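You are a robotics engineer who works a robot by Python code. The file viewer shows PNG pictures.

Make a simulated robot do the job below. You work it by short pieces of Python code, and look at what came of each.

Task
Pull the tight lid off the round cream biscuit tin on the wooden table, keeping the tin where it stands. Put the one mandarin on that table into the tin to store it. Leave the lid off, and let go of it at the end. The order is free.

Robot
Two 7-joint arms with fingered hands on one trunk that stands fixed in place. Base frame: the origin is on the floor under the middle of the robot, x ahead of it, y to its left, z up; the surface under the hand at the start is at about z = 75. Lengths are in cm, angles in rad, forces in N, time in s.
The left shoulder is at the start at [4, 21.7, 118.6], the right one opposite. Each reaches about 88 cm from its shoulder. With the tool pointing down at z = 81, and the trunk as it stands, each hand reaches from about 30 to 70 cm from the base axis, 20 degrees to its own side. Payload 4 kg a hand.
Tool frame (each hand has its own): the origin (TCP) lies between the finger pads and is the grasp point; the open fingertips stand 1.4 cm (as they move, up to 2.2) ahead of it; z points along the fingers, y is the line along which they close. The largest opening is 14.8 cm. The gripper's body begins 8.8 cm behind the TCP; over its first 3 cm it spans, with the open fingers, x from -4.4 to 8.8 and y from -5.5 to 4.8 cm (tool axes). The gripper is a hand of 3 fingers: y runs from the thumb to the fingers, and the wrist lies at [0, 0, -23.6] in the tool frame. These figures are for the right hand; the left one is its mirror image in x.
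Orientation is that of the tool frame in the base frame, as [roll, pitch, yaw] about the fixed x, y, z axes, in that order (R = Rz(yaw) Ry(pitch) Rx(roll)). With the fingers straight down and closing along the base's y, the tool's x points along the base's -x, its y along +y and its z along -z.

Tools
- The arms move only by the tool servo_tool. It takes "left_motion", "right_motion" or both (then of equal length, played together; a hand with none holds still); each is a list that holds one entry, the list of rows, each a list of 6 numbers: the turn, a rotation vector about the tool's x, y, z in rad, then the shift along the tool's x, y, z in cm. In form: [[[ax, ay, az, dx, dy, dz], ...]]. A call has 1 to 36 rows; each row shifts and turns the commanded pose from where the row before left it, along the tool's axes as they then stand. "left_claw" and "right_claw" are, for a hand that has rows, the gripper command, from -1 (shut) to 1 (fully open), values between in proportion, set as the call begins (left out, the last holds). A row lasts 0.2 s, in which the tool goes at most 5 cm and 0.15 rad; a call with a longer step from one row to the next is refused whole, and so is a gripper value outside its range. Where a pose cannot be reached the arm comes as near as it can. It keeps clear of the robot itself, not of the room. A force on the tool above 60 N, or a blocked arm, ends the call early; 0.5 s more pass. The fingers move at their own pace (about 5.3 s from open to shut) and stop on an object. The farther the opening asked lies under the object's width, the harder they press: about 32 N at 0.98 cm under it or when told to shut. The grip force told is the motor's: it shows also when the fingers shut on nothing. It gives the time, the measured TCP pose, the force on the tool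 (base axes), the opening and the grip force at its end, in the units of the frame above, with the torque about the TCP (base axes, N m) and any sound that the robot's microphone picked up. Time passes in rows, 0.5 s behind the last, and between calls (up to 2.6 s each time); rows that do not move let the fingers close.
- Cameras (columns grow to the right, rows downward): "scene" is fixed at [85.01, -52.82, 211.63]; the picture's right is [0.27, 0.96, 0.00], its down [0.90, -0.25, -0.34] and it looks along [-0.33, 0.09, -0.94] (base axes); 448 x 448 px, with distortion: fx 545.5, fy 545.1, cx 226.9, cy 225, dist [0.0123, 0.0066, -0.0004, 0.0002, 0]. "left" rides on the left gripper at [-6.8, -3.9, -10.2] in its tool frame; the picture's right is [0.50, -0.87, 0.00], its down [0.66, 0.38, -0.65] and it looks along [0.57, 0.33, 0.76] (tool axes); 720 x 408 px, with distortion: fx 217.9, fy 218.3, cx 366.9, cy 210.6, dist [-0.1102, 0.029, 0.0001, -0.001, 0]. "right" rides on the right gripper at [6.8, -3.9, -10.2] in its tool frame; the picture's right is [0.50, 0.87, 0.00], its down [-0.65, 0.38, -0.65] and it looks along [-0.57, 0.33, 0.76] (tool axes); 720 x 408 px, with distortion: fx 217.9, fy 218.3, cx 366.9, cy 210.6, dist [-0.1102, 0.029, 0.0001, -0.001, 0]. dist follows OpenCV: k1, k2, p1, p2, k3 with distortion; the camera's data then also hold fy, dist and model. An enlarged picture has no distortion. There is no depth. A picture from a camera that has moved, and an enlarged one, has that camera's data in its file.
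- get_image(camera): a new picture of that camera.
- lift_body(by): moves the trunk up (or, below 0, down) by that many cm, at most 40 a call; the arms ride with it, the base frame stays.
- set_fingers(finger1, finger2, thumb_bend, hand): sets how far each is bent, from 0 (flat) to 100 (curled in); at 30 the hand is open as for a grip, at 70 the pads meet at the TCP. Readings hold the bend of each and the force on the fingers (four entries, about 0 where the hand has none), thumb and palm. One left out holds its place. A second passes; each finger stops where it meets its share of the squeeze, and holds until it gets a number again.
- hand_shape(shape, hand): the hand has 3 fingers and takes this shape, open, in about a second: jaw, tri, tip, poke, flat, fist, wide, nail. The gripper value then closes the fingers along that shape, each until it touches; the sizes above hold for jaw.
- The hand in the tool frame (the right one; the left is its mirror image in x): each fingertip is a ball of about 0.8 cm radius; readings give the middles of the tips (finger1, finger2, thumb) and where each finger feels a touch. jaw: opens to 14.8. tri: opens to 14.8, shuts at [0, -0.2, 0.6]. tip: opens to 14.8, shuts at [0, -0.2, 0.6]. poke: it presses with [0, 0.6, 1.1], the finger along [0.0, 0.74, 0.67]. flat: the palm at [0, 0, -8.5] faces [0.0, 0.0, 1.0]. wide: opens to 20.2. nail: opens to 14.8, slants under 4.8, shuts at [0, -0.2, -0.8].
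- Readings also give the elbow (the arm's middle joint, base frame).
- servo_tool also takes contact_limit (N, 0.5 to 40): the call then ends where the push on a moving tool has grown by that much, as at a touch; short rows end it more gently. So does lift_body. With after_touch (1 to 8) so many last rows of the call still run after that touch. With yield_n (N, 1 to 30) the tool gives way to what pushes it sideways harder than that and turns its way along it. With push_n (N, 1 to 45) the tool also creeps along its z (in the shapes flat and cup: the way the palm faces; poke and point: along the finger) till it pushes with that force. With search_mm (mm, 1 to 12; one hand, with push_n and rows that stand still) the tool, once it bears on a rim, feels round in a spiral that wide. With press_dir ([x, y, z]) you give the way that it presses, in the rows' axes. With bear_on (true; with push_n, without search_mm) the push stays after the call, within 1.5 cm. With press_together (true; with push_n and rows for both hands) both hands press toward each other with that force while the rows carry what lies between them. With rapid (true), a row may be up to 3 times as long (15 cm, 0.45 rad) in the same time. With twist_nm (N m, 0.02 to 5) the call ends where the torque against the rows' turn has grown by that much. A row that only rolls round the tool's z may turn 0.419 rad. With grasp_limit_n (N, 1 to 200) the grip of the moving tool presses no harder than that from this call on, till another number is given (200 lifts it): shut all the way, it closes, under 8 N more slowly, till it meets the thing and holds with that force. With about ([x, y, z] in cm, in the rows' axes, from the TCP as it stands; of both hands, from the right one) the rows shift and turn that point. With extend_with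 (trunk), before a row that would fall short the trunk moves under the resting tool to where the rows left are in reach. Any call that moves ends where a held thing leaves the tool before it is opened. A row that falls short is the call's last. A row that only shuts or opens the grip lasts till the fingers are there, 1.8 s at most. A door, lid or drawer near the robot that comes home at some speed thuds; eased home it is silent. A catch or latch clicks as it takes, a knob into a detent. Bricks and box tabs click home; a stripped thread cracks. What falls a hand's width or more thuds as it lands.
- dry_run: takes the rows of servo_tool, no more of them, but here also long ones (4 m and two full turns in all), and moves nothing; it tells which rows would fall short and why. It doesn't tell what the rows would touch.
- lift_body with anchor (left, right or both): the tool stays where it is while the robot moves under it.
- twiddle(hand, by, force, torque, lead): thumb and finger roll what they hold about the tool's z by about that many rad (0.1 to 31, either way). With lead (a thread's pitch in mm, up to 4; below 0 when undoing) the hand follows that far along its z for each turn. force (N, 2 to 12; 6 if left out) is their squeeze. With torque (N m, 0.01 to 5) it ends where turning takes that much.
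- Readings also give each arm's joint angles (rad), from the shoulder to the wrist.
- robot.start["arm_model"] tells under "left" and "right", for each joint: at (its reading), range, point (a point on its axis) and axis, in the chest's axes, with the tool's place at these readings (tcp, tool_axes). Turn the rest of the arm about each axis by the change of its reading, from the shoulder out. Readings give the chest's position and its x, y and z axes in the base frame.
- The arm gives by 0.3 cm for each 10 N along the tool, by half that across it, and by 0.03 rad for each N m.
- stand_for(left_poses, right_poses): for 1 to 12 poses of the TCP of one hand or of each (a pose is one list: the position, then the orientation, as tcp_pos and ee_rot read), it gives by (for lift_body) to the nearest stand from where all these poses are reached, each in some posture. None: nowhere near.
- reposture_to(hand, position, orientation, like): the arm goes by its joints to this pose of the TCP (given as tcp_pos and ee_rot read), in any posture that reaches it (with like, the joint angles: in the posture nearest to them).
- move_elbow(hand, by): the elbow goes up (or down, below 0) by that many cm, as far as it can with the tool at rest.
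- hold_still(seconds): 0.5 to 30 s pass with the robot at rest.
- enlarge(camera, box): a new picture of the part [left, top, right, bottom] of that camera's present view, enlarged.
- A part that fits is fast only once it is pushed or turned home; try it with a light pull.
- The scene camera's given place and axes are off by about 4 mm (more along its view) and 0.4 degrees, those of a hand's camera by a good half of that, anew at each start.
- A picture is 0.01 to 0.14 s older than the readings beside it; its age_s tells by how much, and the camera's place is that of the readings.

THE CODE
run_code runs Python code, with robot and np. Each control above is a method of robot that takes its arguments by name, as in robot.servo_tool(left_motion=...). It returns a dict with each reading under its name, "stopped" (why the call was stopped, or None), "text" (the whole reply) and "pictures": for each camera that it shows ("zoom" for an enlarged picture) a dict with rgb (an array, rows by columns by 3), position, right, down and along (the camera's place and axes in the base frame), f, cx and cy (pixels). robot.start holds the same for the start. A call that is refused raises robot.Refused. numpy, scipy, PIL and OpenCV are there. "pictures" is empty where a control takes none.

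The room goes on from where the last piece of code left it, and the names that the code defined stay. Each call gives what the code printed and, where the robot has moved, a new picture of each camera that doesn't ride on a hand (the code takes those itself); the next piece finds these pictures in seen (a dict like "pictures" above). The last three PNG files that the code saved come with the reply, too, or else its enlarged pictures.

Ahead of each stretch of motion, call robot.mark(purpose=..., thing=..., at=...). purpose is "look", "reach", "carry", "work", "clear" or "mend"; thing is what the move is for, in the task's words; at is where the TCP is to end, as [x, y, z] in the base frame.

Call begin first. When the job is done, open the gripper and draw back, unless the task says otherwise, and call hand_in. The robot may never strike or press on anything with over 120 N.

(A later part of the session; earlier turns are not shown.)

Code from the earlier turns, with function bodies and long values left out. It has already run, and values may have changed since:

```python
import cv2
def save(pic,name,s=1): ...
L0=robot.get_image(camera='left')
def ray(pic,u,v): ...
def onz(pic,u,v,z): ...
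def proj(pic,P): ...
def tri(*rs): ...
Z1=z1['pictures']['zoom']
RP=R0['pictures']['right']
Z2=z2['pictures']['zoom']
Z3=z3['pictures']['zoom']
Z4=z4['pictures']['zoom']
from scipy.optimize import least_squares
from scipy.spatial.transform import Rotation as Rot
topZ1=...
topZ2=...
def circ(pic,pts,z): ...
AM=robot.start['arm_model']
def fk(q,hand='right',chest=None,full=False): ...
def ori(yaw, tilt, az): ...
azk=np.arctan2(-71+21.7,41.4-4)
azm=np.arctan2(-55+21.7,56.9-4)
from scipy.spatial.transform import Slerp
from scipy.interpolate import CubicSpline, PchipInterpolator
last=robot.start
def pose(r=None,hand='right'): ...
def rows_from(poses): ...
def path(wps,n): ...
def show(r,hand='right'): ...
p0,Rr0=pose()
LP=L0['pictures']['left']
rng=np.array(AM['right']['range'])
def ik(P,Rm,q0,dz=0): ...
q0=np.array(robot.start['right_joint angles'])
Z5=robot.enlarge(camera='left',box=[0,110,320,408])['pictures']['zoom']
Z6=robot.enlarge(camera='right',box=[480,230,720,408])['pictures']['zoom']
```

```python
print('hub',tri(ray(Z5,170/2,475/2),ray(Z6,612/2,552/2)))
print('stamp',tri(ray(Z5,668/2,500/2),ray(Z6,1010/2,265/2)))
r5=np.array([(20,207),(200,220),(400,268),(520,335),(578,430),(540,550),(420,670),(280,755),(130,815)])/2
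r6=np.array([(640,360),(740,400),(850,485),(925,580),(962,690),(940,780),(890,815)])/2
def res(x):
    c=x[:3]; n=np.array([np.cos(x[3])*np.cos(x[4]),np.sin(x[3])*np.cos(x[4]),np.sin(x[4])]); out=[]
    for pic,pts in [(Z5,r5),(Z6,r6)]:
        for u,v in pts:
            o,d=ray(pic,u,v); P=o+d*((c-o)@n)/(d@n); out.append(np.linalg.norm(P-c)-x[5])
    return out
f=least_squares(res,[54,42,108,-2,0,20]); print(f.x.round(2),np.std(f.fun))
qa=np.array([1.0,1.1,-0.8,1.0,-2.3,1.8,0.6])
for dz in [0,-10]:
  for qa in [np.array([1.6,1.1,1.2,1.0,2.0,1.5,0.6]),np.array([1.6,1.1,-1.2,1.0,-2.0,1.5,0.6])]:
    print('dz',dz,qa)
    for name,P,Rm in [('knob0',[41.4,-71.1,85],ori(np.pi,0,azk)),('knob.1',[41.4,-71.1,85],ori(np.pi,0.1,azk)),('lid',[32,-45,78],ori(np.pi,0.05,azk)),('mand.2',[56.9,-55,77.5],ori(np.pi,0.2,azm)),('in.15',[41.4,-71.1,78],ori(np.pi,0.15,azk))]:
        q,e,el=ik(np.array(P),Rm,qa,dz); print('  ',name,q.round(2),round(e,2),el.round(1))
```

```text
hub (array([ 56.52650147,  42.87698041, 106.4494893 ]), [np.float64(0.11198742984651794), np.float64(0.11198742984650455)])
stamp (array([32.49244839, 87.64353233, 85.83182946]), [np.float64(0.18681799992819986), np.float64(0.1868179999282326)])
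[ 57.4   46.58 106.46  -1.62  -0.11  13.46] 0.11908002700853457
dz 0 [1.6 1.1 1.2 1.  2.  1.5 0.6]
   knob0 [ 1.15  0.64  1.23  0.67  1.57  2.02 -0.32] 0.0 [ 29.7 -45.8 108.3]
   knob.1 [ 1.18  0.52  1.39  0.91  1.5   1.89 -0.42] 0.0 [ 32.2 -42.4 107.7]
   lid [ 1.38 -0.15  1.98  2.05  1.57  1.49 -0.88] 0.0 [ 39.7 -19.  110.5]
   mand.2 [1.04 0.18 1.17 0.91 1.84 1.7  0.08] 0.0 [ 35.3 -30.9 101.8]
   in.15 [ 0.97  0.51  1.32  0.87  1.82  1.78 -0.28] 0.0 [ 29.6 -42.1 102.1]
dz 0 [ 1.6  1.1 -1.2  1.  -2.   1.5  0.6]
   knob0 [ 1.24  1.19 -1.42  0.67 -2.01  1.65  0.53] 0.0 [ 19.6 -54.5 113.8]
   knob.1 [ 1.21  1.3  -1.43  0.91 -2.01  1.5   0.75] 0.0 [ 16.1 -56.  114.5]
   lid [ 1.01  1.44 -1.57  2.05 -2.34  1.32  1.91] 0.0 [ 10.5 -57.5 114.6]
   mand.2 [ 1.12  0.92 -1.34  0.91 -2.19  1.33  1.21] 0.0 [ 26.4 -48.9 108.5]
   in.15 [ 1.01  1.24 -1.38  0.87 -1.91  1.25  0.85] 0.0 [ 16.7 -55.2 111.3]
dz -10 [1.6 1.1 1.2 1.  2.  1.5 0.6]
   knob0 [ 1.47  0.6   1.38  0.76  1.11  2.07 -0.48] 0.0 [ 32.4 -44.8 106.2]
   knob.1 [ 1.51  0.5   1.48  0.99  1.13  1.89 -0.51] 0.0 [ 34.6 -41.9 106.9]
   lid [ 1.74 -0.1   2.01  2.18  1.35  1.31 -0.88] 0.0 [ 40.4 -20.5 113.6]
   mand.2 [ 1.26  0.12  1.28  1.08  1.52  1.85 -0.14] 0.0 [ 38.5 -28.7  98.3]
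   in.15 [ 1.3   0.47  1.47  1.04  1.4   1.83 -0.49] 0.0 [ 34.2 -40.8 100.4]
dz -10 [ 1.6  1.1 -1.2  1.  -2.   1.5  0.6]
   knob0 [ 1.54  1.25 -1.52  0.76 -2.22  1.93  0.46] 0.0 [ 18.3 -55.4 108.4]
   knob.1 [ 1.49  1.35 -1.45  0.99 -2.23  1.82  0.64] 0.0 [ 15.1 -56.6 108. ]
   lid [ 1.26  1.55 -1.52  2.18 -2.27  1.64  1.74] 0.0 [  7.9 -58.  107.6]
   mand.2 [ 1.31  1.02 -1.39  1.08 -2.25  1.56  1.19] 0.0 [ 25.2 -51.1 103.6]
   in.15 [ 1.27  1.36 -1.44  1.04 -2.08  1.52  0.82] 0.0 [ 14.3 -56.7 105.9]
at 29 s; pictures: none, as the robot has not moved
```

```python
Rk=ori(np.pi,0.06,azk)
Ppre=np.array([41.4,-71.1,85.2])-Rk.apply([0,0,1])*11
print(Ppre)
for qa in [np.array([1.3,1.3,-1.3,0.9,-2.1,1.8,0.6]),np.array([1.6,1.3,-1.55,0.9,-2.1,1.8,0.6])]:
    q1,e,el=ik(Ppre,Rk,qa,0); print(q1.round(2),e,el)
    for t in np.linspace(0,1,7):
        P,T,pts=fk(q0+(q1-q0)*t,full=True); print(round(t,2),P.round(1),T[:,2].round(2),pts[3].round(1))
```

```text
[ 41.00134422 -70.57449919  96.18020594]
[ 1.45  1.33 -1.35  0.96 -2.32  1.94  0.56] 2.0733555451165368e-05 [ 15.50264933 -56.42350483 117.9441101 ]
0.0 [ 31.8 -41.  114. ] [ 0.  0. -1.] [  7.3 -54.3 134.8]
0.17 [ 33.8 -48.7 113.1] [ 0.11  0.06 -0.99] [  4.4 -56.2 130.7]
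0.33 [ 34.8 -55.7 109.9] [ 0.18  0.1  -0.98] [  3.5 -57.5 126.2]
0.5 [ 35.9 -61.  105.2] [ 0.2   0.12 -0.97] [  4.7 -58.1 122. ]
0.67 [ 37.4 -64.7 100.3] [ 0.17  0.11 -0.98] [  7.4 -58.1 118.9]
0.83 [ 39.2 -67.5  96.8] [ 0.11  0.06 -0.99] [ 11.3 -57.5 117.4]
1.0 [ 41.  -70.6  96.2] [ 0.04 -0.05 -1.  ] [ 15.5 -56.4 117.9]
[ 1.62  1.34 -1.6   0.96 -2.2   1.87  0.6 ] 9.852090548405826e-06 [ 15.43315439 -56.44960796 119.09486987]
0.0 [ 31.8 -41.  114. ] [ 0.  0. -1.] [  7.3 -54.3 134.8]
0.17 [ 33.4 -48.7 112.7] [ 0.11  0.08 -0.99] [  4.1 -56.2 130.6]
0.33 [ 34.4 -55.4 109. ] [ 0.17  0.14 -0.98] [  3.2 -57.5 125.9]
0.5 [ 35.6 -60.4 103.8] [ 0.18  0.16 -0.97] [  4.4 -58.1 121.7]
0.67 [ 37.3 -63.7  98.9] [ 0.16  0.15 -0.98] [  7.4 -58.1 118.8]
0.83 [ 39.3 -66.7  95.8] [ 0.1   0.09 -0.99] [ 11.4 -57.5 117.8]
1.0 [ 41.  -70.6  96.2] [ 0.04 -0.05 -1.  ] [ 15.4 -56.4 119.1]
at 29 s; pictures: none, as the robot has not moved
```

```python
robot.mark(purpose='reach',thing='lid of the biscuit tin',at=[41.4,-71.1,85.2])
last=robot.reposture_to(hand='right',position=[float(x) for x in Ppre],orientation=[float(x) for x in Rk.as_euler('xyz')],like=[1.45,1.33,-1.35,0.96,-2.32,1.94,0.56])
show(last)
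R1=robot.get_image(camera='right')['pictures']['right']; save(R1,'r1.png',2)
u,v=proj(R1,[41.4,-71.1,84.5])[0]; print(u,v)
Z7=robot.enlarge(camera='right',box=[int(u-60),int(v-34),int(u+60),int(v+34)])['pictures']['zoom']; save(Z7,'z7.png',2)
```

```text
stopped: None t 32.9
  tcp_pos [41.15, -70.65, 95.94]
  ee_rot [-3.098, 0.036, 3.139]
  wrist_force [-0.4, -1.6, 0.2]
  wrist_torque [-0.04, -0.01, 0.0]
  gripper_width 14.76
  gripper_force 0.0
  finger forces [0.0, 0.1, 0.0, 0.0, 0.0, 0.1]
  fingertips [[7.07, 4.16, 0.6], [-7.11, 4.15, 0.54], [0.03, -8.2, 0.59]]
  joint angles [1.454, 1.347, -1.342, 0.986, -2.32, 1.95, 0.569]
  elbow [14.8, -56.63, 117.91]
 chest [0.52, -0.3, 118.44]
368.1755117593532 127.35617480656974
at 34 s; pictures: scene, r1.png, z7.png
```

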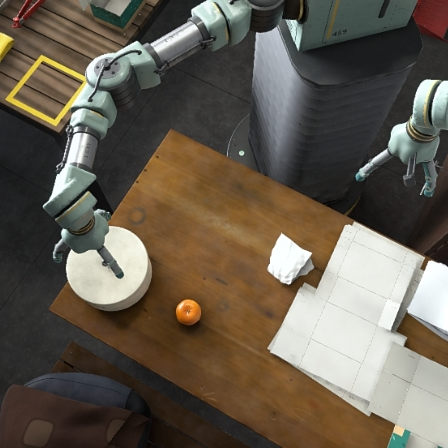

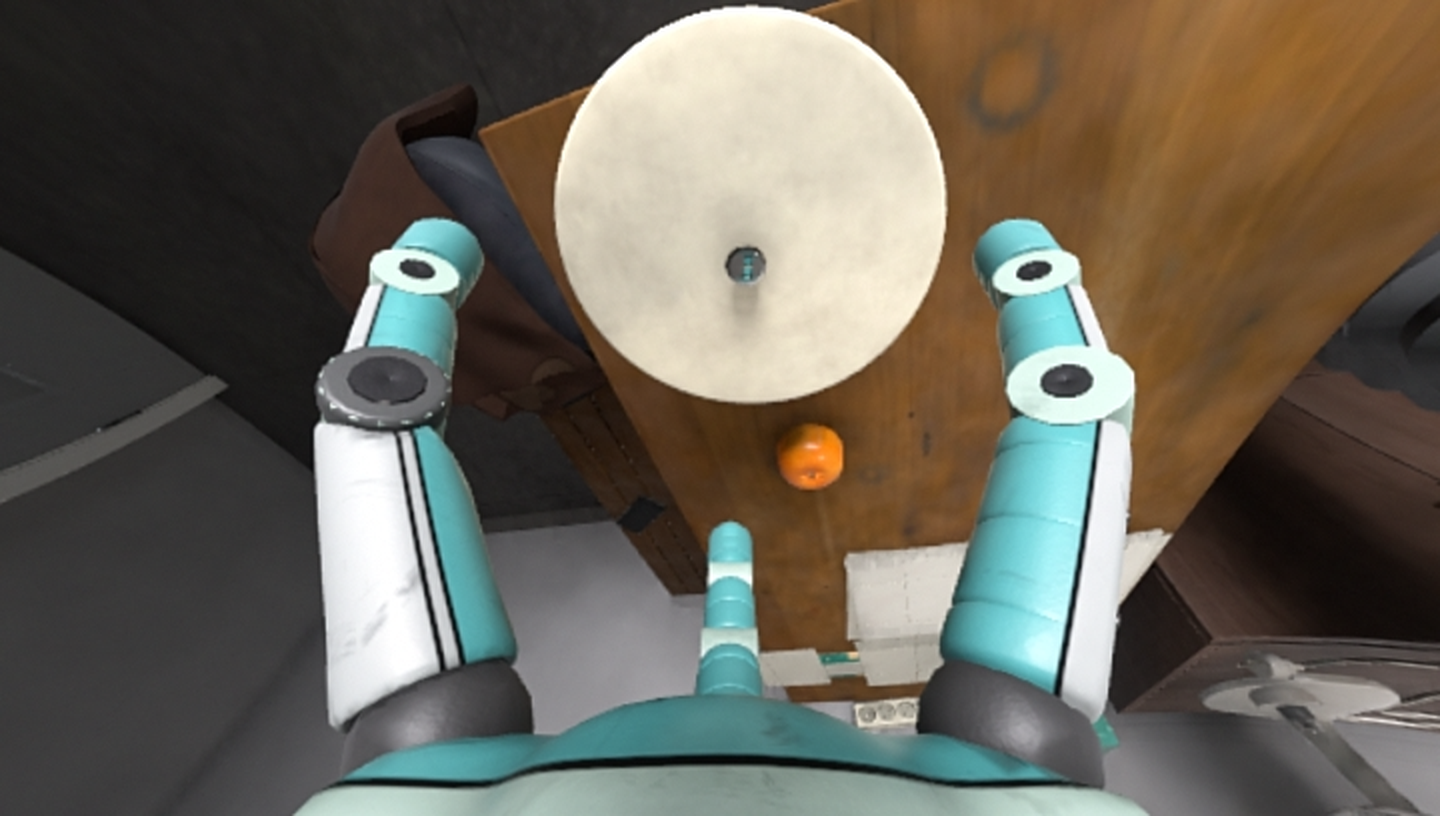

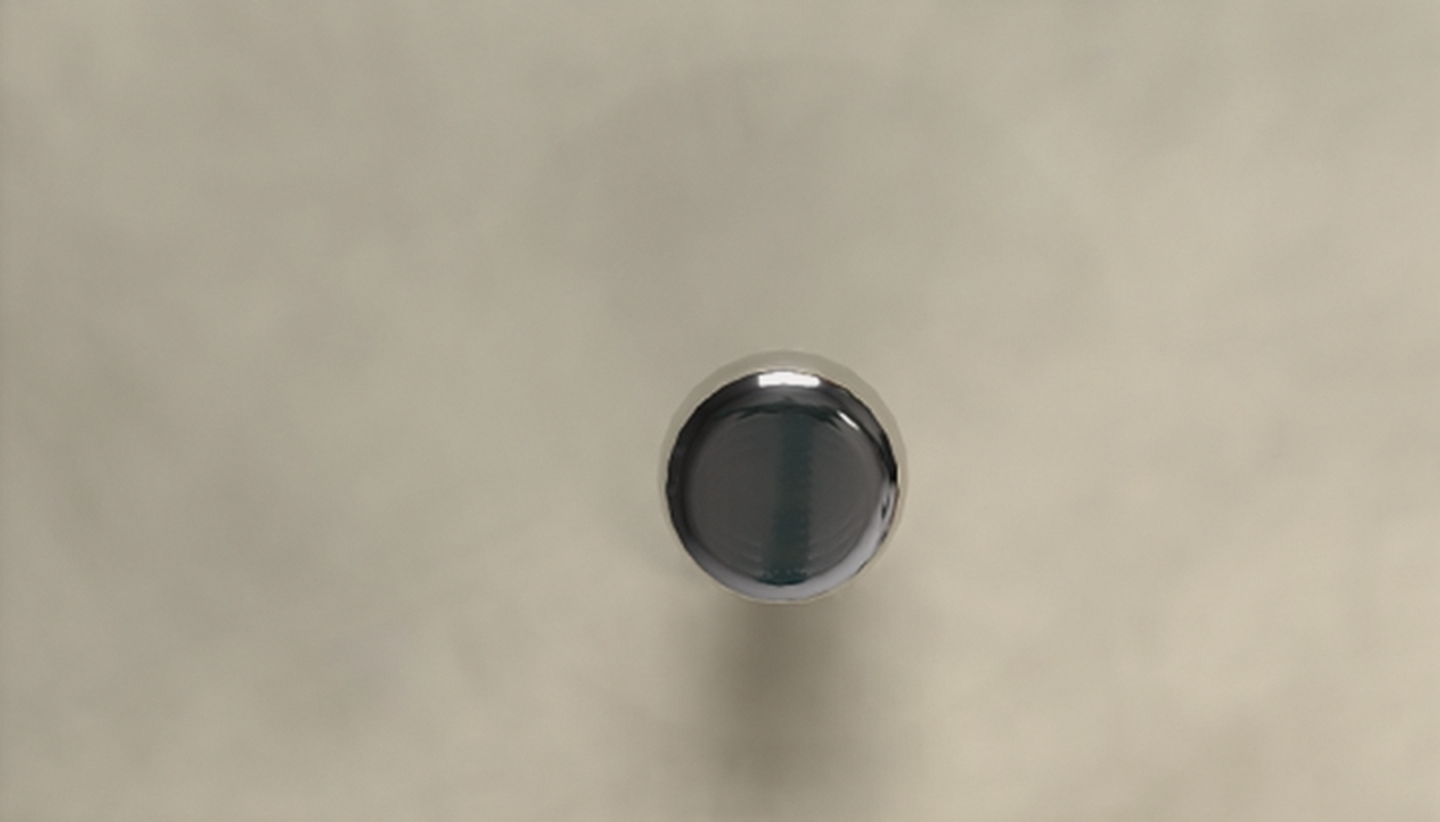

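```python
print('top all',tri(ray(Z4,94.5,104.3),ray(Z2,251,134),ray(Z7,780/2,493/2)))
print('top hand',tri(ray(Z2,251,134),ray(Z7,780/2,493/2)))
print('top sc+h',tri(ray(Z4,94.5,104.3),ray(Z7,780/2,493/2)))
print('mid',tri(ray(Z4,96,105.7),ray(Z2,255.5,135.5),ray(Z7,784/2,478/2)))
g=R1['rgb'].astype(int); m=((g[...,2]>140)&(g[...,0]>170)&(g[...,0]>g[...,2])).astype(np.uint8)
n,lab=cv2.connectedComponents(m); mm=(lab==lab[60,375]).astype(np.uint8)
c=max(cv2.findContours(mm,cv2.RETR_EXTERNAL,cv2.CHAIN_APPROX_NONE)[0],key=len)[:,0][::5]
for z in [82.5,83,83.5,84]: print(z,circ(R1,c,z),circ(Z1,topZ1,z),circ(Z2,topZ2,z))
for z in [84.5,85,85.5,86]: print(z,onz(Z7,390,246.5,z).round(2),np.linalg.norm(onz(Z7,658/2,239,z-0.4)-onz(Z7,909/2,239,z-0.4)))
p,Rr=pose()
print(proj(R1,p+Rr.apply(np.array(last['right_fingertips']))))
print('mand',tri(ray(Z3,200,222.5),ray(RP,265,153.5),ray(R1,405,228)))
```

```text
top all (array([ 41.38601021, -70.81169642,  85.41139408]), [np.float64(0.298830269729595), np.float64(0.3209637146701409), np.float64(0.28885620001967555)])
top hand (array([ 41.0113665 , -70.65186085,  86.07102498]), [np.float64(0.0850764675663371), np.float64(0.08507646756634173)])
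top sc+h (array([ 41.51620751, -70.68623885,  85.15975389]), [np.float64(0.2241897182692075), np.float64(0.22418971826918485)])
mid (array([ 41.39121374, -70.78929572,  85.14597508]), [np.float64(0.28113041540717415), np.float64(0.2702302129968816), np.float64(0.2867234126596227)])
82.5 (array([ 41.63, -70.46,  10.43]), np.float64(0.053)) (array([ 41.23, -71.03,   9.96]), np.float64(0.052)) (array([ 41.61, -71.76,  10.36]), np.float64(0.063))
83 (array([ 41.47, -70.53,  10.21]), np.float64(0.052)) (array([ 41.4 , -70.96,   9.92]), np.float64(0.051)) (array([ 41.42, -71.44,  10.24]), np.float64(0.062))
83.5 (array([ 41.31, -70.61,   9.99]), np.float64(0.051)) (array([ 41.57, -70.89,   9.89]), np.float64(0.051)) (array([ 41.22, -71.12,  10.11]), np.float64(0.061))
84 (array([ 41.15, -70.69,   9.77]), np.float64(0.05)) (array([ 41.74, -70.82,   9.85]), np.float64(0.051)) (array([ 41.02, -70.81,   9.99]), np.float64(0.06))
84.5 [ 41.66 -70.37  84.5 ] 2.2478977772592432
85 [ 41.48 -70.45  85.  ] 2.196855593397763
85.5 [ 41.3  -70.54  85.5 ] 2.145813409536299
86 [ 41.13 -70.63  86.  ] 2.0947712256748314
[[503.79130866 130.18996814]
 [367.28658828 269.85712094]
 [230.0799634  127.91126878]]
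mand (array([ 56.83876689, -54.81429628,  77.18778004]), [np.float64(0.2077647007180931), np.float64(0.22517400562988663), np.float64(0.25097403089432413)])
at 34 s; pictures: none, as the robot has not moved
```

```python
K=np.array([41.25,-70.5,85.0])
tgt=K-Rk.apply([0,0,1])*3.2
last=robot.servo_tool(right_motion=[rows_from(path([pose(),(tgt,Rk)],17))],right_claw=-0.45)
show(last)
R2=robot.get_image(camera='right')['pictures']['right']; save(R2,'r2.png',2)
u,v=proj(R2,[41.25,-70.5,86])[0]; print(u,v)
Z8=robot.enlarge(camera='right',box=[int(u-90),int(v-51),int(u+90),int(v+51)])['pictures']['zoom']; save(Z8,'z8.png',2)
p,Rr=pose()
print(proj(Z8,p+Rr.apply(np.array(last['right_fingertips'])))*2, p+Rr.apply(np.array(last['right_fingertips'])))
```

```text
stopped: None t 42.9
  tcp_pos [40.9, -70.26, 88.42]
  ee_rot [-3.093, 0.033, -3.132]
  wrist_force [-0.3, -0.4, -0.1]
  wrist_torque [0.01, -0.02, 0.0]
  gripper_width 4.1
  gripper_force 0.0
  finger forces [0.0, 0.0, 0.0, 0.0, 0.0, 0.0]
  fingertips [[2.52, 1.37, 0.62], [-2.48, 1.43, 0.62], [-0.02, -2.9, 0.59]]
  joint angles [1.222, 1.337, -1.304, 0.995, -2.149, 1.695, 0.702]
  elbow [14.94, -56.64, 115.45]
 chest [0.53, -0.3, 118.44]
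  right joints allow a turn about the tool's z of [2.269, -3.665]
365.6855020352338 177.36329845297163
[[1090.1549971   364.23768525]
 [ 752.99122756  790.46175243]
 [ 411.67098321  376.05390549]] [[ 38.39127727 -68.9457372   87.65141459]
 [ 43.38784638 -68.83787344  87.81347182]
 [ 40.96284369 -73.18476699  87.97246371]]
at 44 s; pictures: scene, r2.png, z8.png
```

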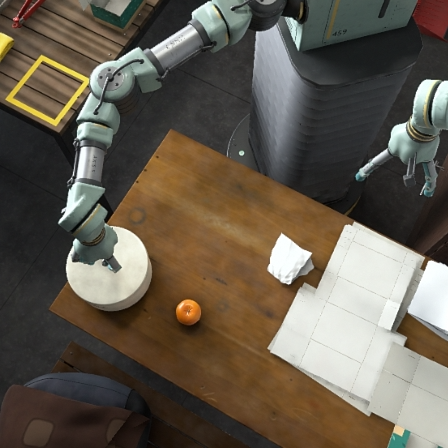

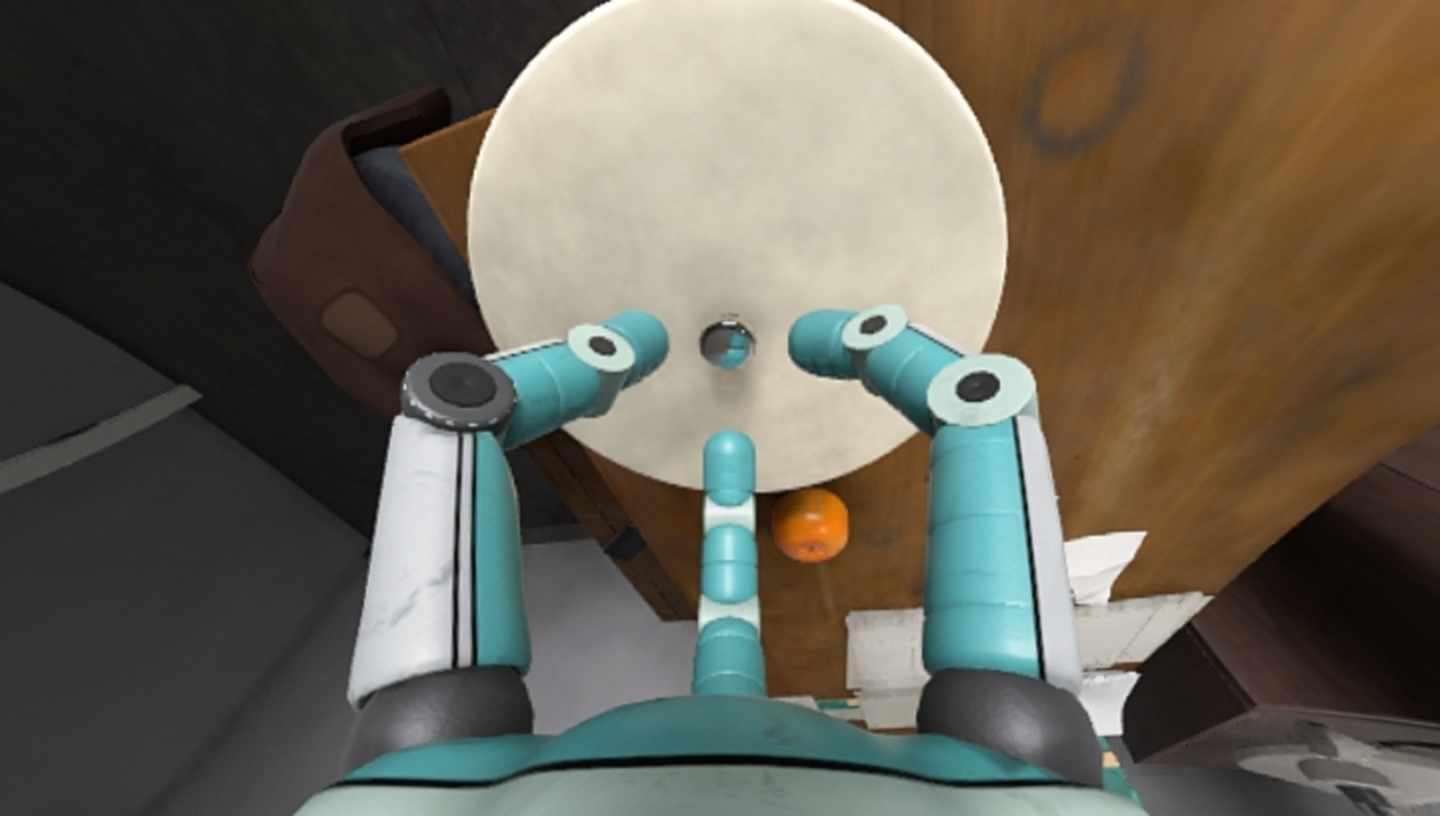

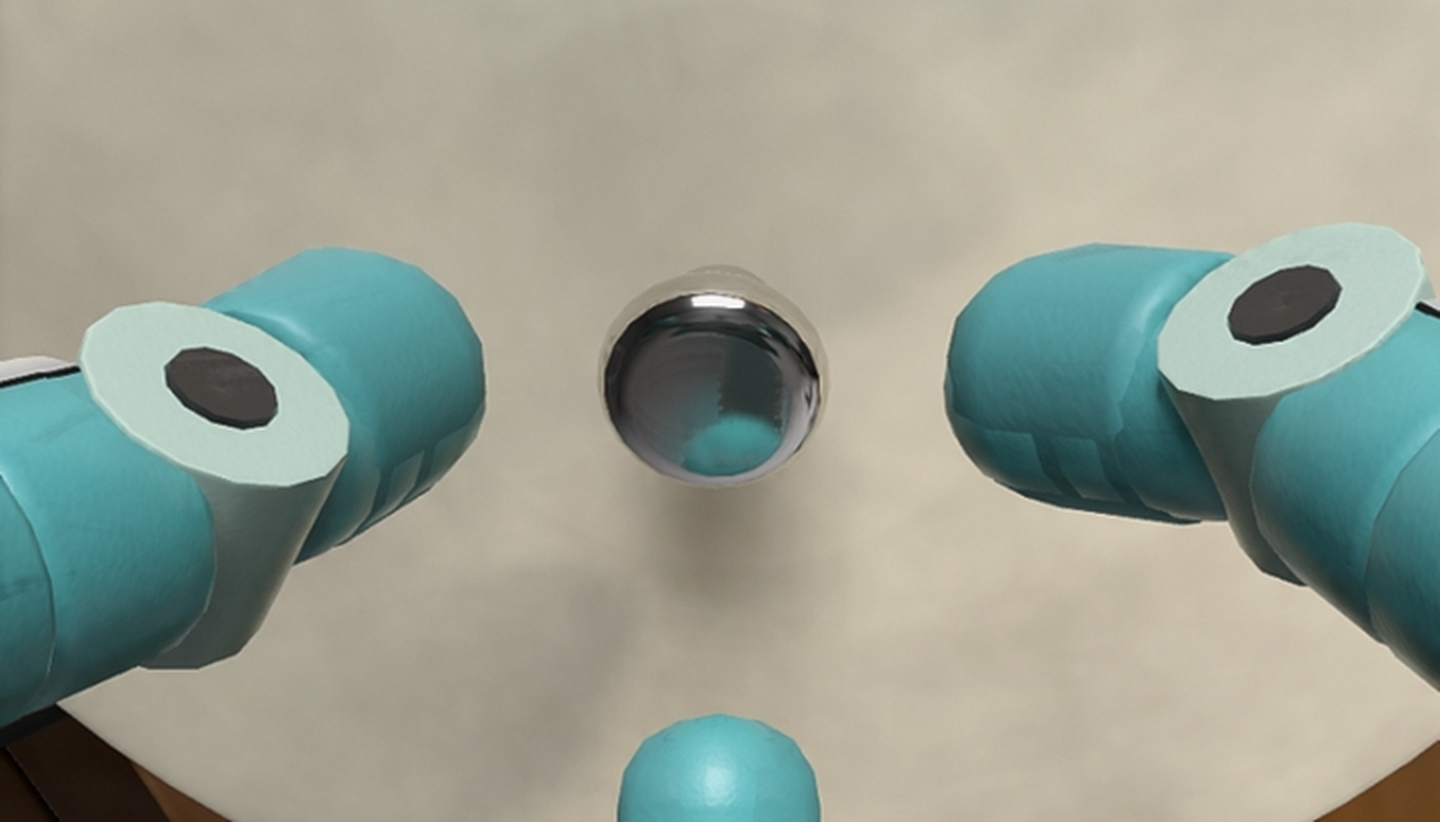

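```python
print(Z8['position'],R2['position'],p+Rr.apply([6.8,-3.9,-10.2]))
print(Z8['along'],Rr.apply([-0.567,0.3275,0.756]),Z8['right'],Rr.apply([0.5,0.866,0]))
print('top',tri(ray(Z8,712/2,392/2),ray(Z7,780/2,493/2)))
print('top',tri(ray(Z8,712/2,392/2),ray(Z7,780/2,493/2),ray(Z2,251,134)))
for z in [84.5,85,85.5,86]: print(z,onz(Z8,356,196,z).round(2),onz(Z7,390,246.5,z).round(2),np.linalg.norm(onz(Z8,598/2,188,z-0.4)-onz(Z8,829/2,188,z-0.4)))
g=R2['rgb'].astype(int)
c2=np.array([(600,5),(530,60),(487,130),(468,220),(478,300),(620,467),(680,486),(800,488),(860,468),(905,442),(990,330),(1008,240),(995,155),(950,75),(880,12)])/2
for z in [83,83.5,84]: print(z,circ(R1,c,z),circ(R2,c2,z))
```

```text
[ 33.9  -73.85  98.58] [ 33.91 -73.84  98.59] [ 33.79425278 -73.72826794  98.56738754]
[ 0.5899  0.2938 -0.7522] [ 0.58931736  0.29605848 -0.75188807] [-0.5038  0.8618 -0.0585] [-0.50661427  0.86015766 -0.05853878]
top (array([ 41.37853134, -70.55764019,  85.32888307]), [np.float64(0.04832207674267854), np.float64(0.04832207674269594)])
top (array([ 41.03951106, -70.70173152,  85.98103052]), [np.float64(0.06071951441652687), np.float64(0.11283755406065932), np.float64(0.07770663944737347)])
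84.5 [ 41.86 -70.4   84.5 ] [ 41.66 -70.37  84.5 ] 2.290607285267955
85 [ 41.58 -70.52  85.  ] [ 41.48 -70.45  85.  ] 2.211511729837443
85.5 [ 41.3  -70.65  85.5 ] [ 41.3  -70.54  85.5 ] 2.1324161744069188
86 [ 41.01 -70.77  86.  ] [ 41.13 -70.63  86.  ] 2.053320618976395
83 (array([ 41.47, -70.53,  10.21]), np.float64(0.052)) (array([ 41.73, -70.49,  10.52]), np.float64(0.051))
83.5 (array([ 41.31, -70.61,   9.99]), np.float64(0.051)) (array([ 41.48, -70.59,  10.18]), np.float64(0.049))
84 (array([ 41.15, -70.69,   9.77]), np.float64(0.05)) (array([ 41.23, -70.7 ,   9.84]), np.float64(0.047))
at 44 s; pictures: none, as the robot has not moved
```

```python
def apply_rows(c,rows):
    p,R=np.array(c[0],float),c[1]
    for r in rows:
        p=p+R.apply(r[3:]); R=R*Rot.from_rotvec(r[:3])
    return p,R
m0=(np.array([41.15,-70.65,95.94]),Rot.from_euler('xyz',[-3.098,0.036,3.139]))
cmd=apply_rows((Ppre,Rk),rows_from(path([m0,(tgt,Rk)],17)))
print(cmd[0],cmd[1].as_euler('xyz'))
G=np.array([41.15,-70.46,85.1])
last=robot.servo_tool(right_motion=[rows_from(path([cmd,(G,Rk)],12))],contact_limit=3)
show(last); print(last['text'])
R3=robot.get_image(camera='right')['pictures']['right']; save(R3,'r3.png',2)
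Z9=robot.enlarge(camera='right',box=[275,170,455,272])['pictures']['zoom']; save(Z9,'z9.png',2)
```

```text
[ 40.98632776 -70.30442325  88.43323286] [-3.08953957  0.03648412 -3.13726489]
stopped: stopped in row 12 (right hand): the force on the tool changed by as much as was asked; the commanded pose now lies on the row's line, as far along as the tool got t 49.5
  tcp_pos [41.13, -70.45, 85.54]
  ee_rot [-3.093, 0.032, -3.132]
  wrist_force [-0.7, -0.1, 1.4]
  wrist_torque [0.04, 0.01, -0.01]
  gripper_width 4.05
  gripper_force 0.1
  finger forces [1.2, 0.0, 0.0, 0.0, 0.0, 0.1]
  fingertips [[2.34, 1.42, 0.66], [-2.48, 1.43, 0.62], [-0.02, -2.9, 0.59]]
  joint angles [1.148, 1.311, -1.295, 0.949, -2.096, 1.613, 0.717]
  elbow [15.38, -56.26, 114.09]
 chest [0.53, -0.3, 118.44]
  right_touch [[2.08, 1.68, 1.58], None, None]
  right joints allow a turn about the tool's z of [2.269, -3.665]
  stopped in row 12 (right hand) the force on the tool changed by as much as was asked; the commanded pose now lies on the row's line, as far along as the tool got
time: 49.5
left_tcp_pos: [45.15, -3.76, 108.15]
left_ee_rot: [3.141, -0.004, -3.14]
left_wrist_force: [-0.4, -0.6, 0.0]
left_wrist_torque: [0.02, 0.0, 0.01]
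left_gripper_width: 14.8
left_gripper_force: 0.0
left_shape: jaw
left_bend: [30.0, 30.0, 30.0]
left_finger forces: [0.0, 0.1, 0.0, 0.1, 0.0, 0.0]
left_fingertips: [[-7.1, 4.08, 0.6], [7.11, 4.09, 0.58], [0.05, -8.25, 0.56]]
left_joint angles: [1.826, 0.138, -1.484, 1.595, -2.018, 2.075, -0.791]
left_elbow: [39.32, 23.54, 128.03]
right_tcp_pos: [41.13, -70.45, 85.54]
right_ee_rot: [-3.093, 0.032, -3.132]
right_wrist_force: [-0.7, -0.1, 1.4]
right_wrist_torque: [0.04, 0.01, -0.01]
right_gripper_width: 4.05
right_gripper_force: 0.1
right_shape: jaw
right_bend: [59.0, 59.0, 59.0]
right_finger forces: [1.2, 0.0, 0.0, 0.0, 0.0, 0.1]
right_fingertips: [[2.34, 1.42, 0.66], [-2.48, 1.43, 0.62], [-0.02, -2.9, 0.59]]
right_touch: [[2.08, 1.68, 1.58], -, -]
right_joint angles: [1.148, 1.311, -1.295, 0.949, -2.096, 1.613, 0.717]
right_elbow: [15.38, -56.26, 114.09]
right joints allow a turn about the tool's z of: [2.269, -3.665]
trunk travel left (down, up): [-35.6, 15.0]
chest position: [0.53, -0.3, 118.44]
chest axes: [[1.0, 0.0, -0.004], [0.0, 1.0, 0.0027], [0.004, -0.0027, 1.0]]
stopped in row 12 (right hand): the force on the tool changed by as much as was asked; the commanded pose now lies on the row's line, as far along as the tool got
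at 50 s; pictures: scene, r3.png, z9.png
```

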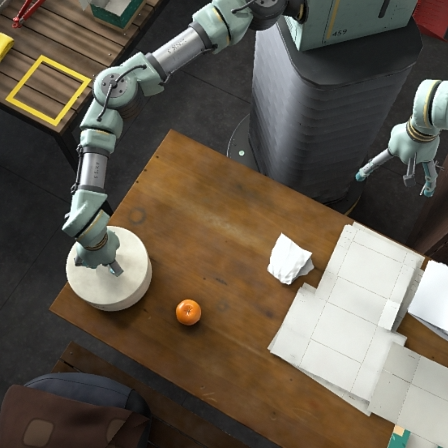

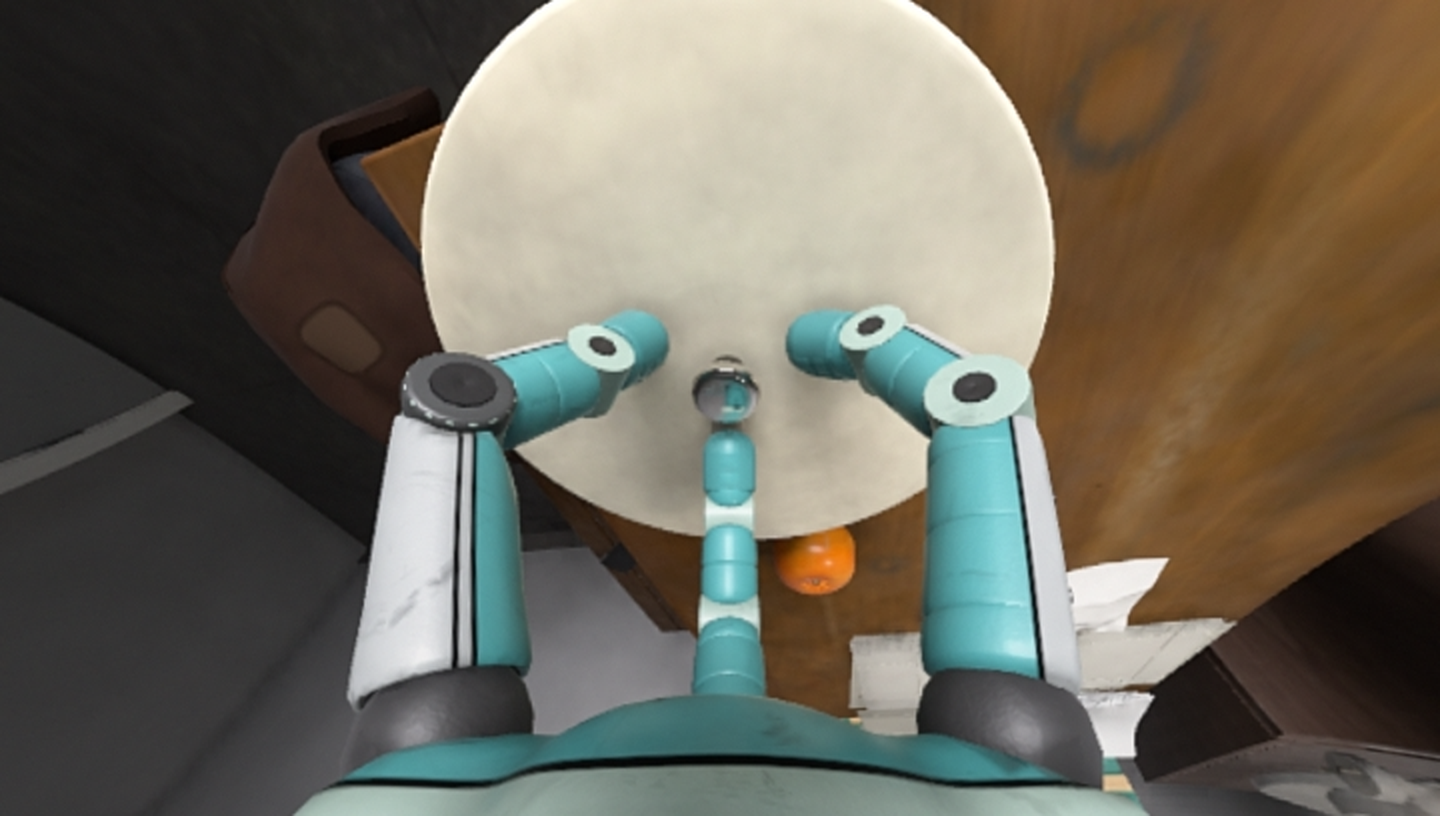

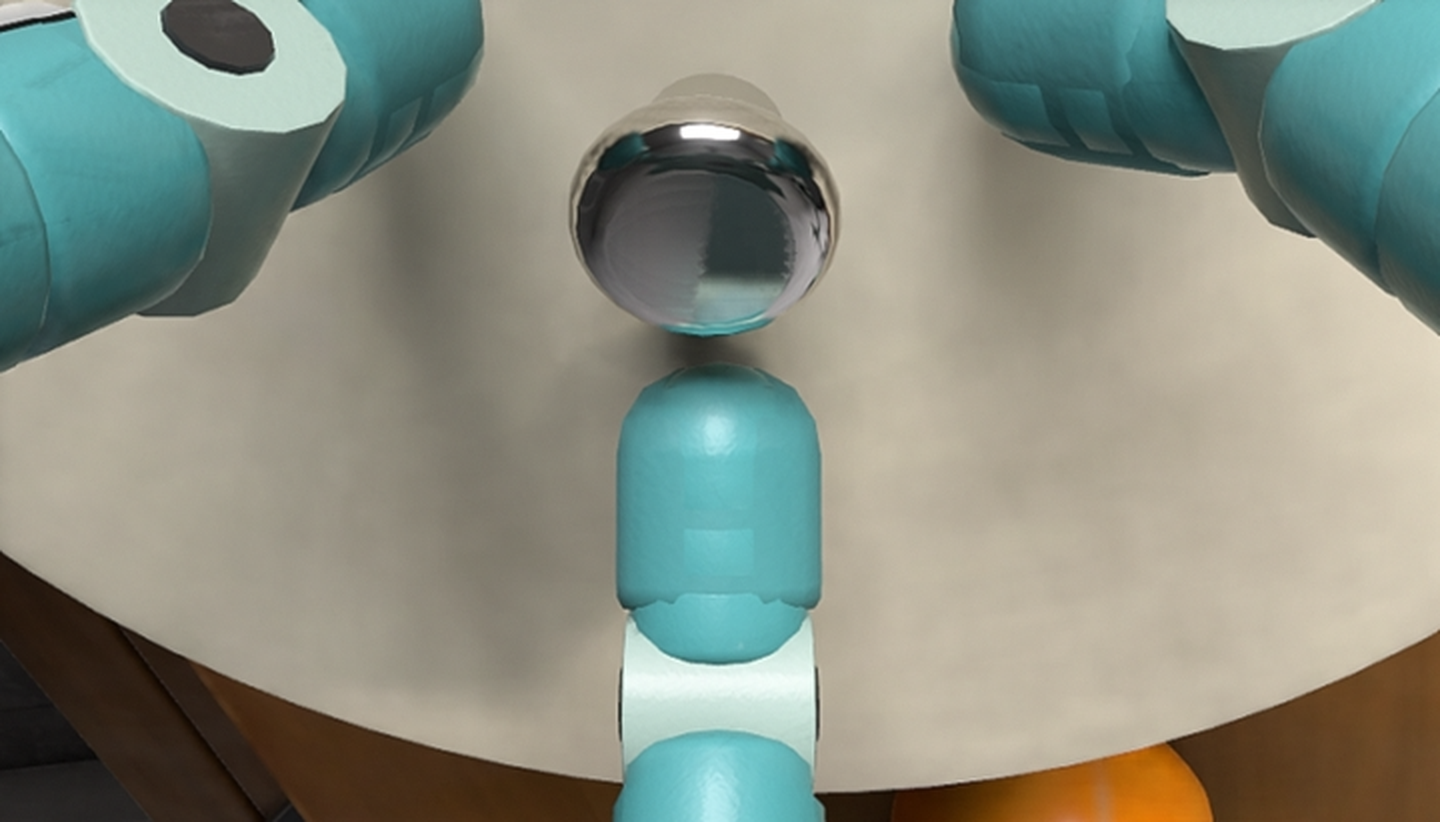

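```python
last=robot.servo_tool(right_motion=[[[0,0,0,0,0,-0.04]]+[[0,0,0,0,0,0]]*6],right_claw=-1)
show(last)
R4=robot.get_image(camera='right')['pictures']['right']; save(R4,'r4.png',2)
Za=robot.enlarge(camera='scene',box=[90,245,165,320])['pictures']['zoom']; save(Za,'za.png',2)
```

```text
stopped: None t 55.9
  tcp_pos [41.33, -70.41, 85.64]
  ee_rot [-3.096, 0.033, 3.141]
  wrist_force [-0.3, -1.2, -0.6]
  wrist_torque [0.07, -0.04, 0.01]
  gripper_width 1.73
  gripper_force 32.2
  finger forces [35.8, 36.1, 0.0, 0.1, 31.7, 0.0]
  fingertips [[1.15, 0.78, 0.4], [-1.44, 0.83, 0.5], [-0.04, -1.39, 0.48]]
  joint angles [1.147, 1.307, -1.292, 0.946, -2.093, 1.611, 0.723]
  elbow [15.85, -56.27, 114.11]
 chest [0.54, -0.31, 118.44]
  left_mean force [0.06, 0.03, 0.11]
  right_mean force [-0.17, -0.32, -0.01]
  right_touch [[0.85, 0.58, 0.59], [-0.96, 0.81, 0.59], [0.08, -1.11, 0.42]]
  right joints allow a turn about the tool's z of [2.269, -3.665]
  heard pop
at 57 s; pictures: scene, r4.png, za.png
```

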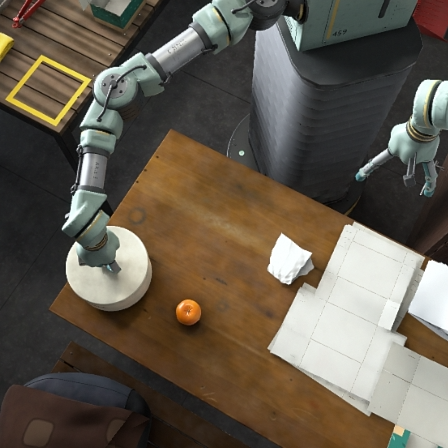

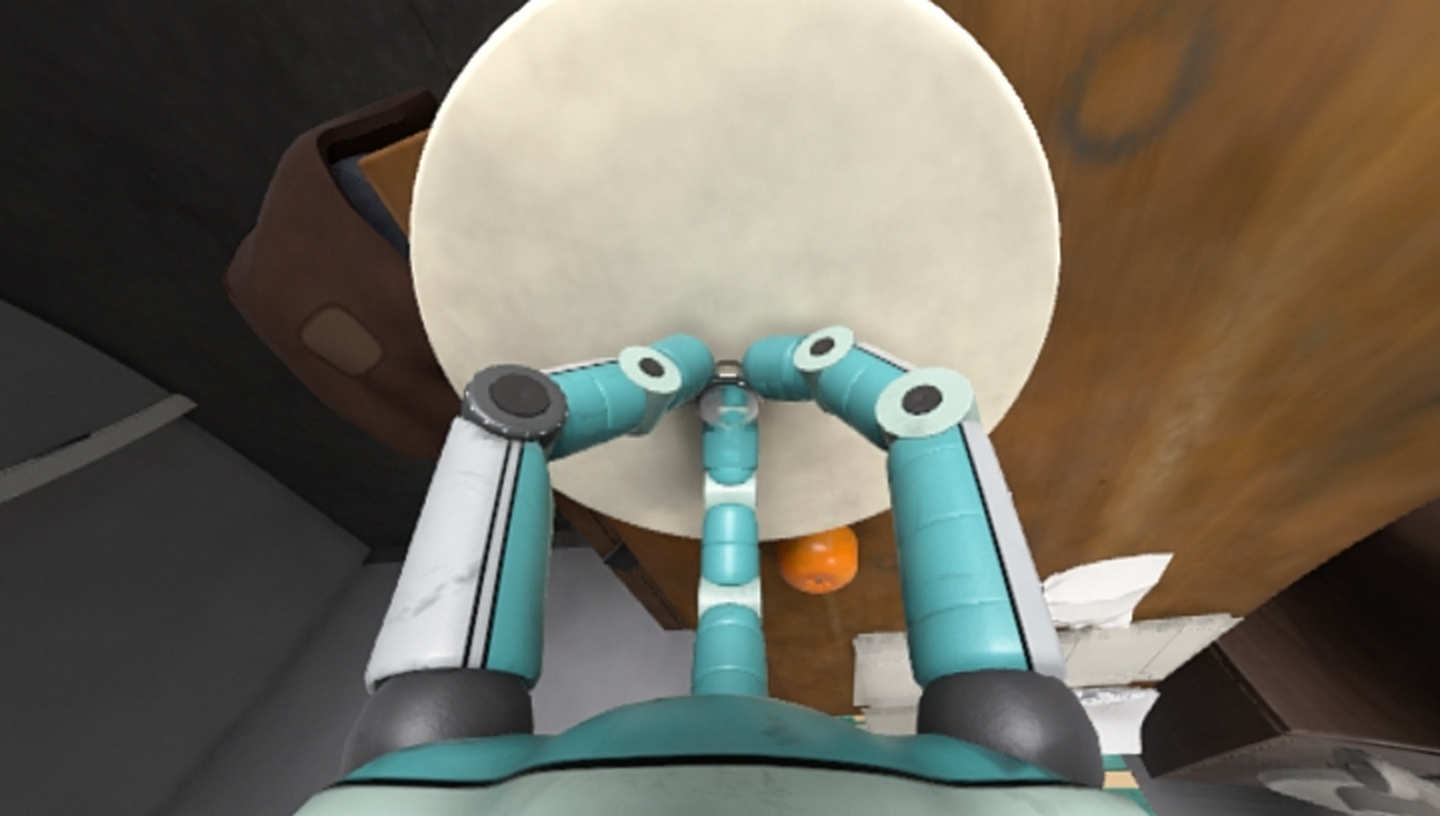

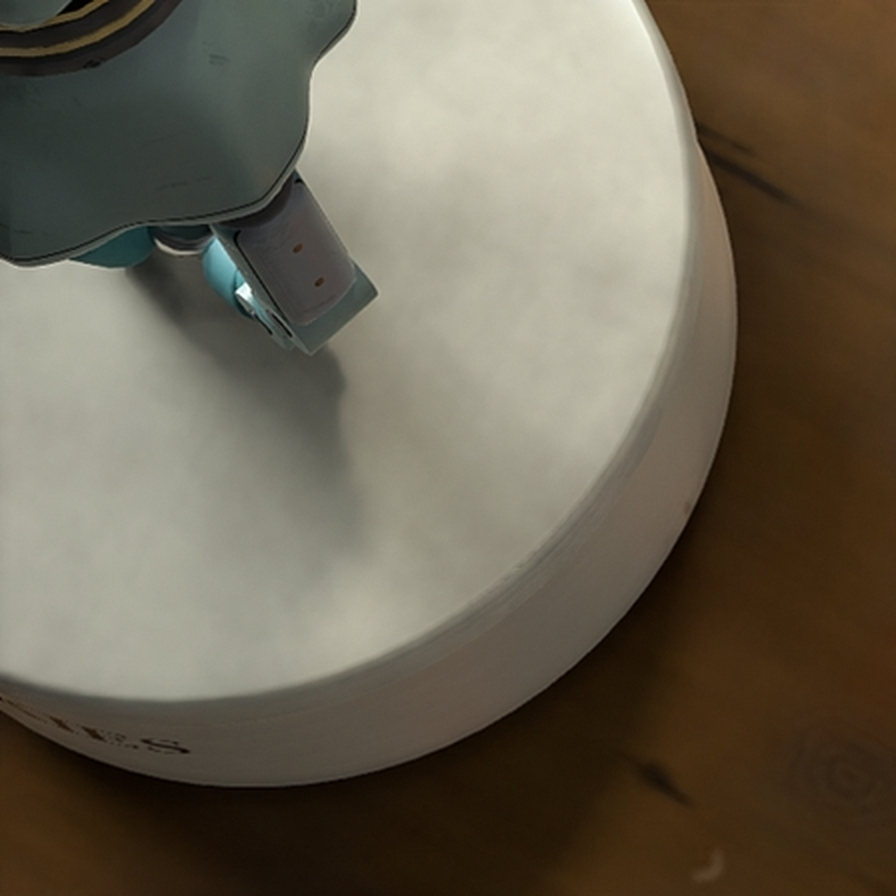

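```python
p,Rr=pose()
robot.mark(purpose='work',thing='lid of the biscuit tin',at=[float(x) for x in p+[0,0,2.2]])
last=robot.servo_tool(right_motion=[rows_from(path([(p,Rr),(p+[0,0,2.2],Rr)],10))],contact_limit=30)
show(last)
R5=robot.get_image(camera='right')['pictures']['right']; save(R5,'r5.png',2)
Zb=robot.enlarge(camera='scene',box=[90,245,165,320])['pictures']['zoom']; save(Zb,'zb.png',2)
```

```text
stopped: None t 59.2
  tcp_pos [41.27, -70.3, 87.79]
  ee_rot [-3.096, 0.033, 3.141]
  wrist_force [-0.1, 0.5, -1.2]
  wrist_torque [-0.03, -0.03, 0.02]
  gripper_width 1.73
  gripper_force 32.4
  finger forces [35.9, 36.2, 0.0, 0.1, 32.5, 0.0]
  fingertips [[1.09, 0.68, 0.51], [-1.44, 0.83, 0.5], [-0.04, -1.39, 0.48]]
  joint angles [1.204, 1.325, -1.297, 0.974, -2.138, 1.679, 0.707]
  elbow [14.94, -56.58, 115.09]
 chest [0.55, -0.32, 118.44]
  right_touch [[0.79, 0.48, 0.57], [-1.02, 0.63, 0.61], [0.15, -1.05, 0.46]]
  right joints allow a turn about the tool's z of [2.269, -3.665]
at 60 s; pictures: scene, r5.png, zb.png
```

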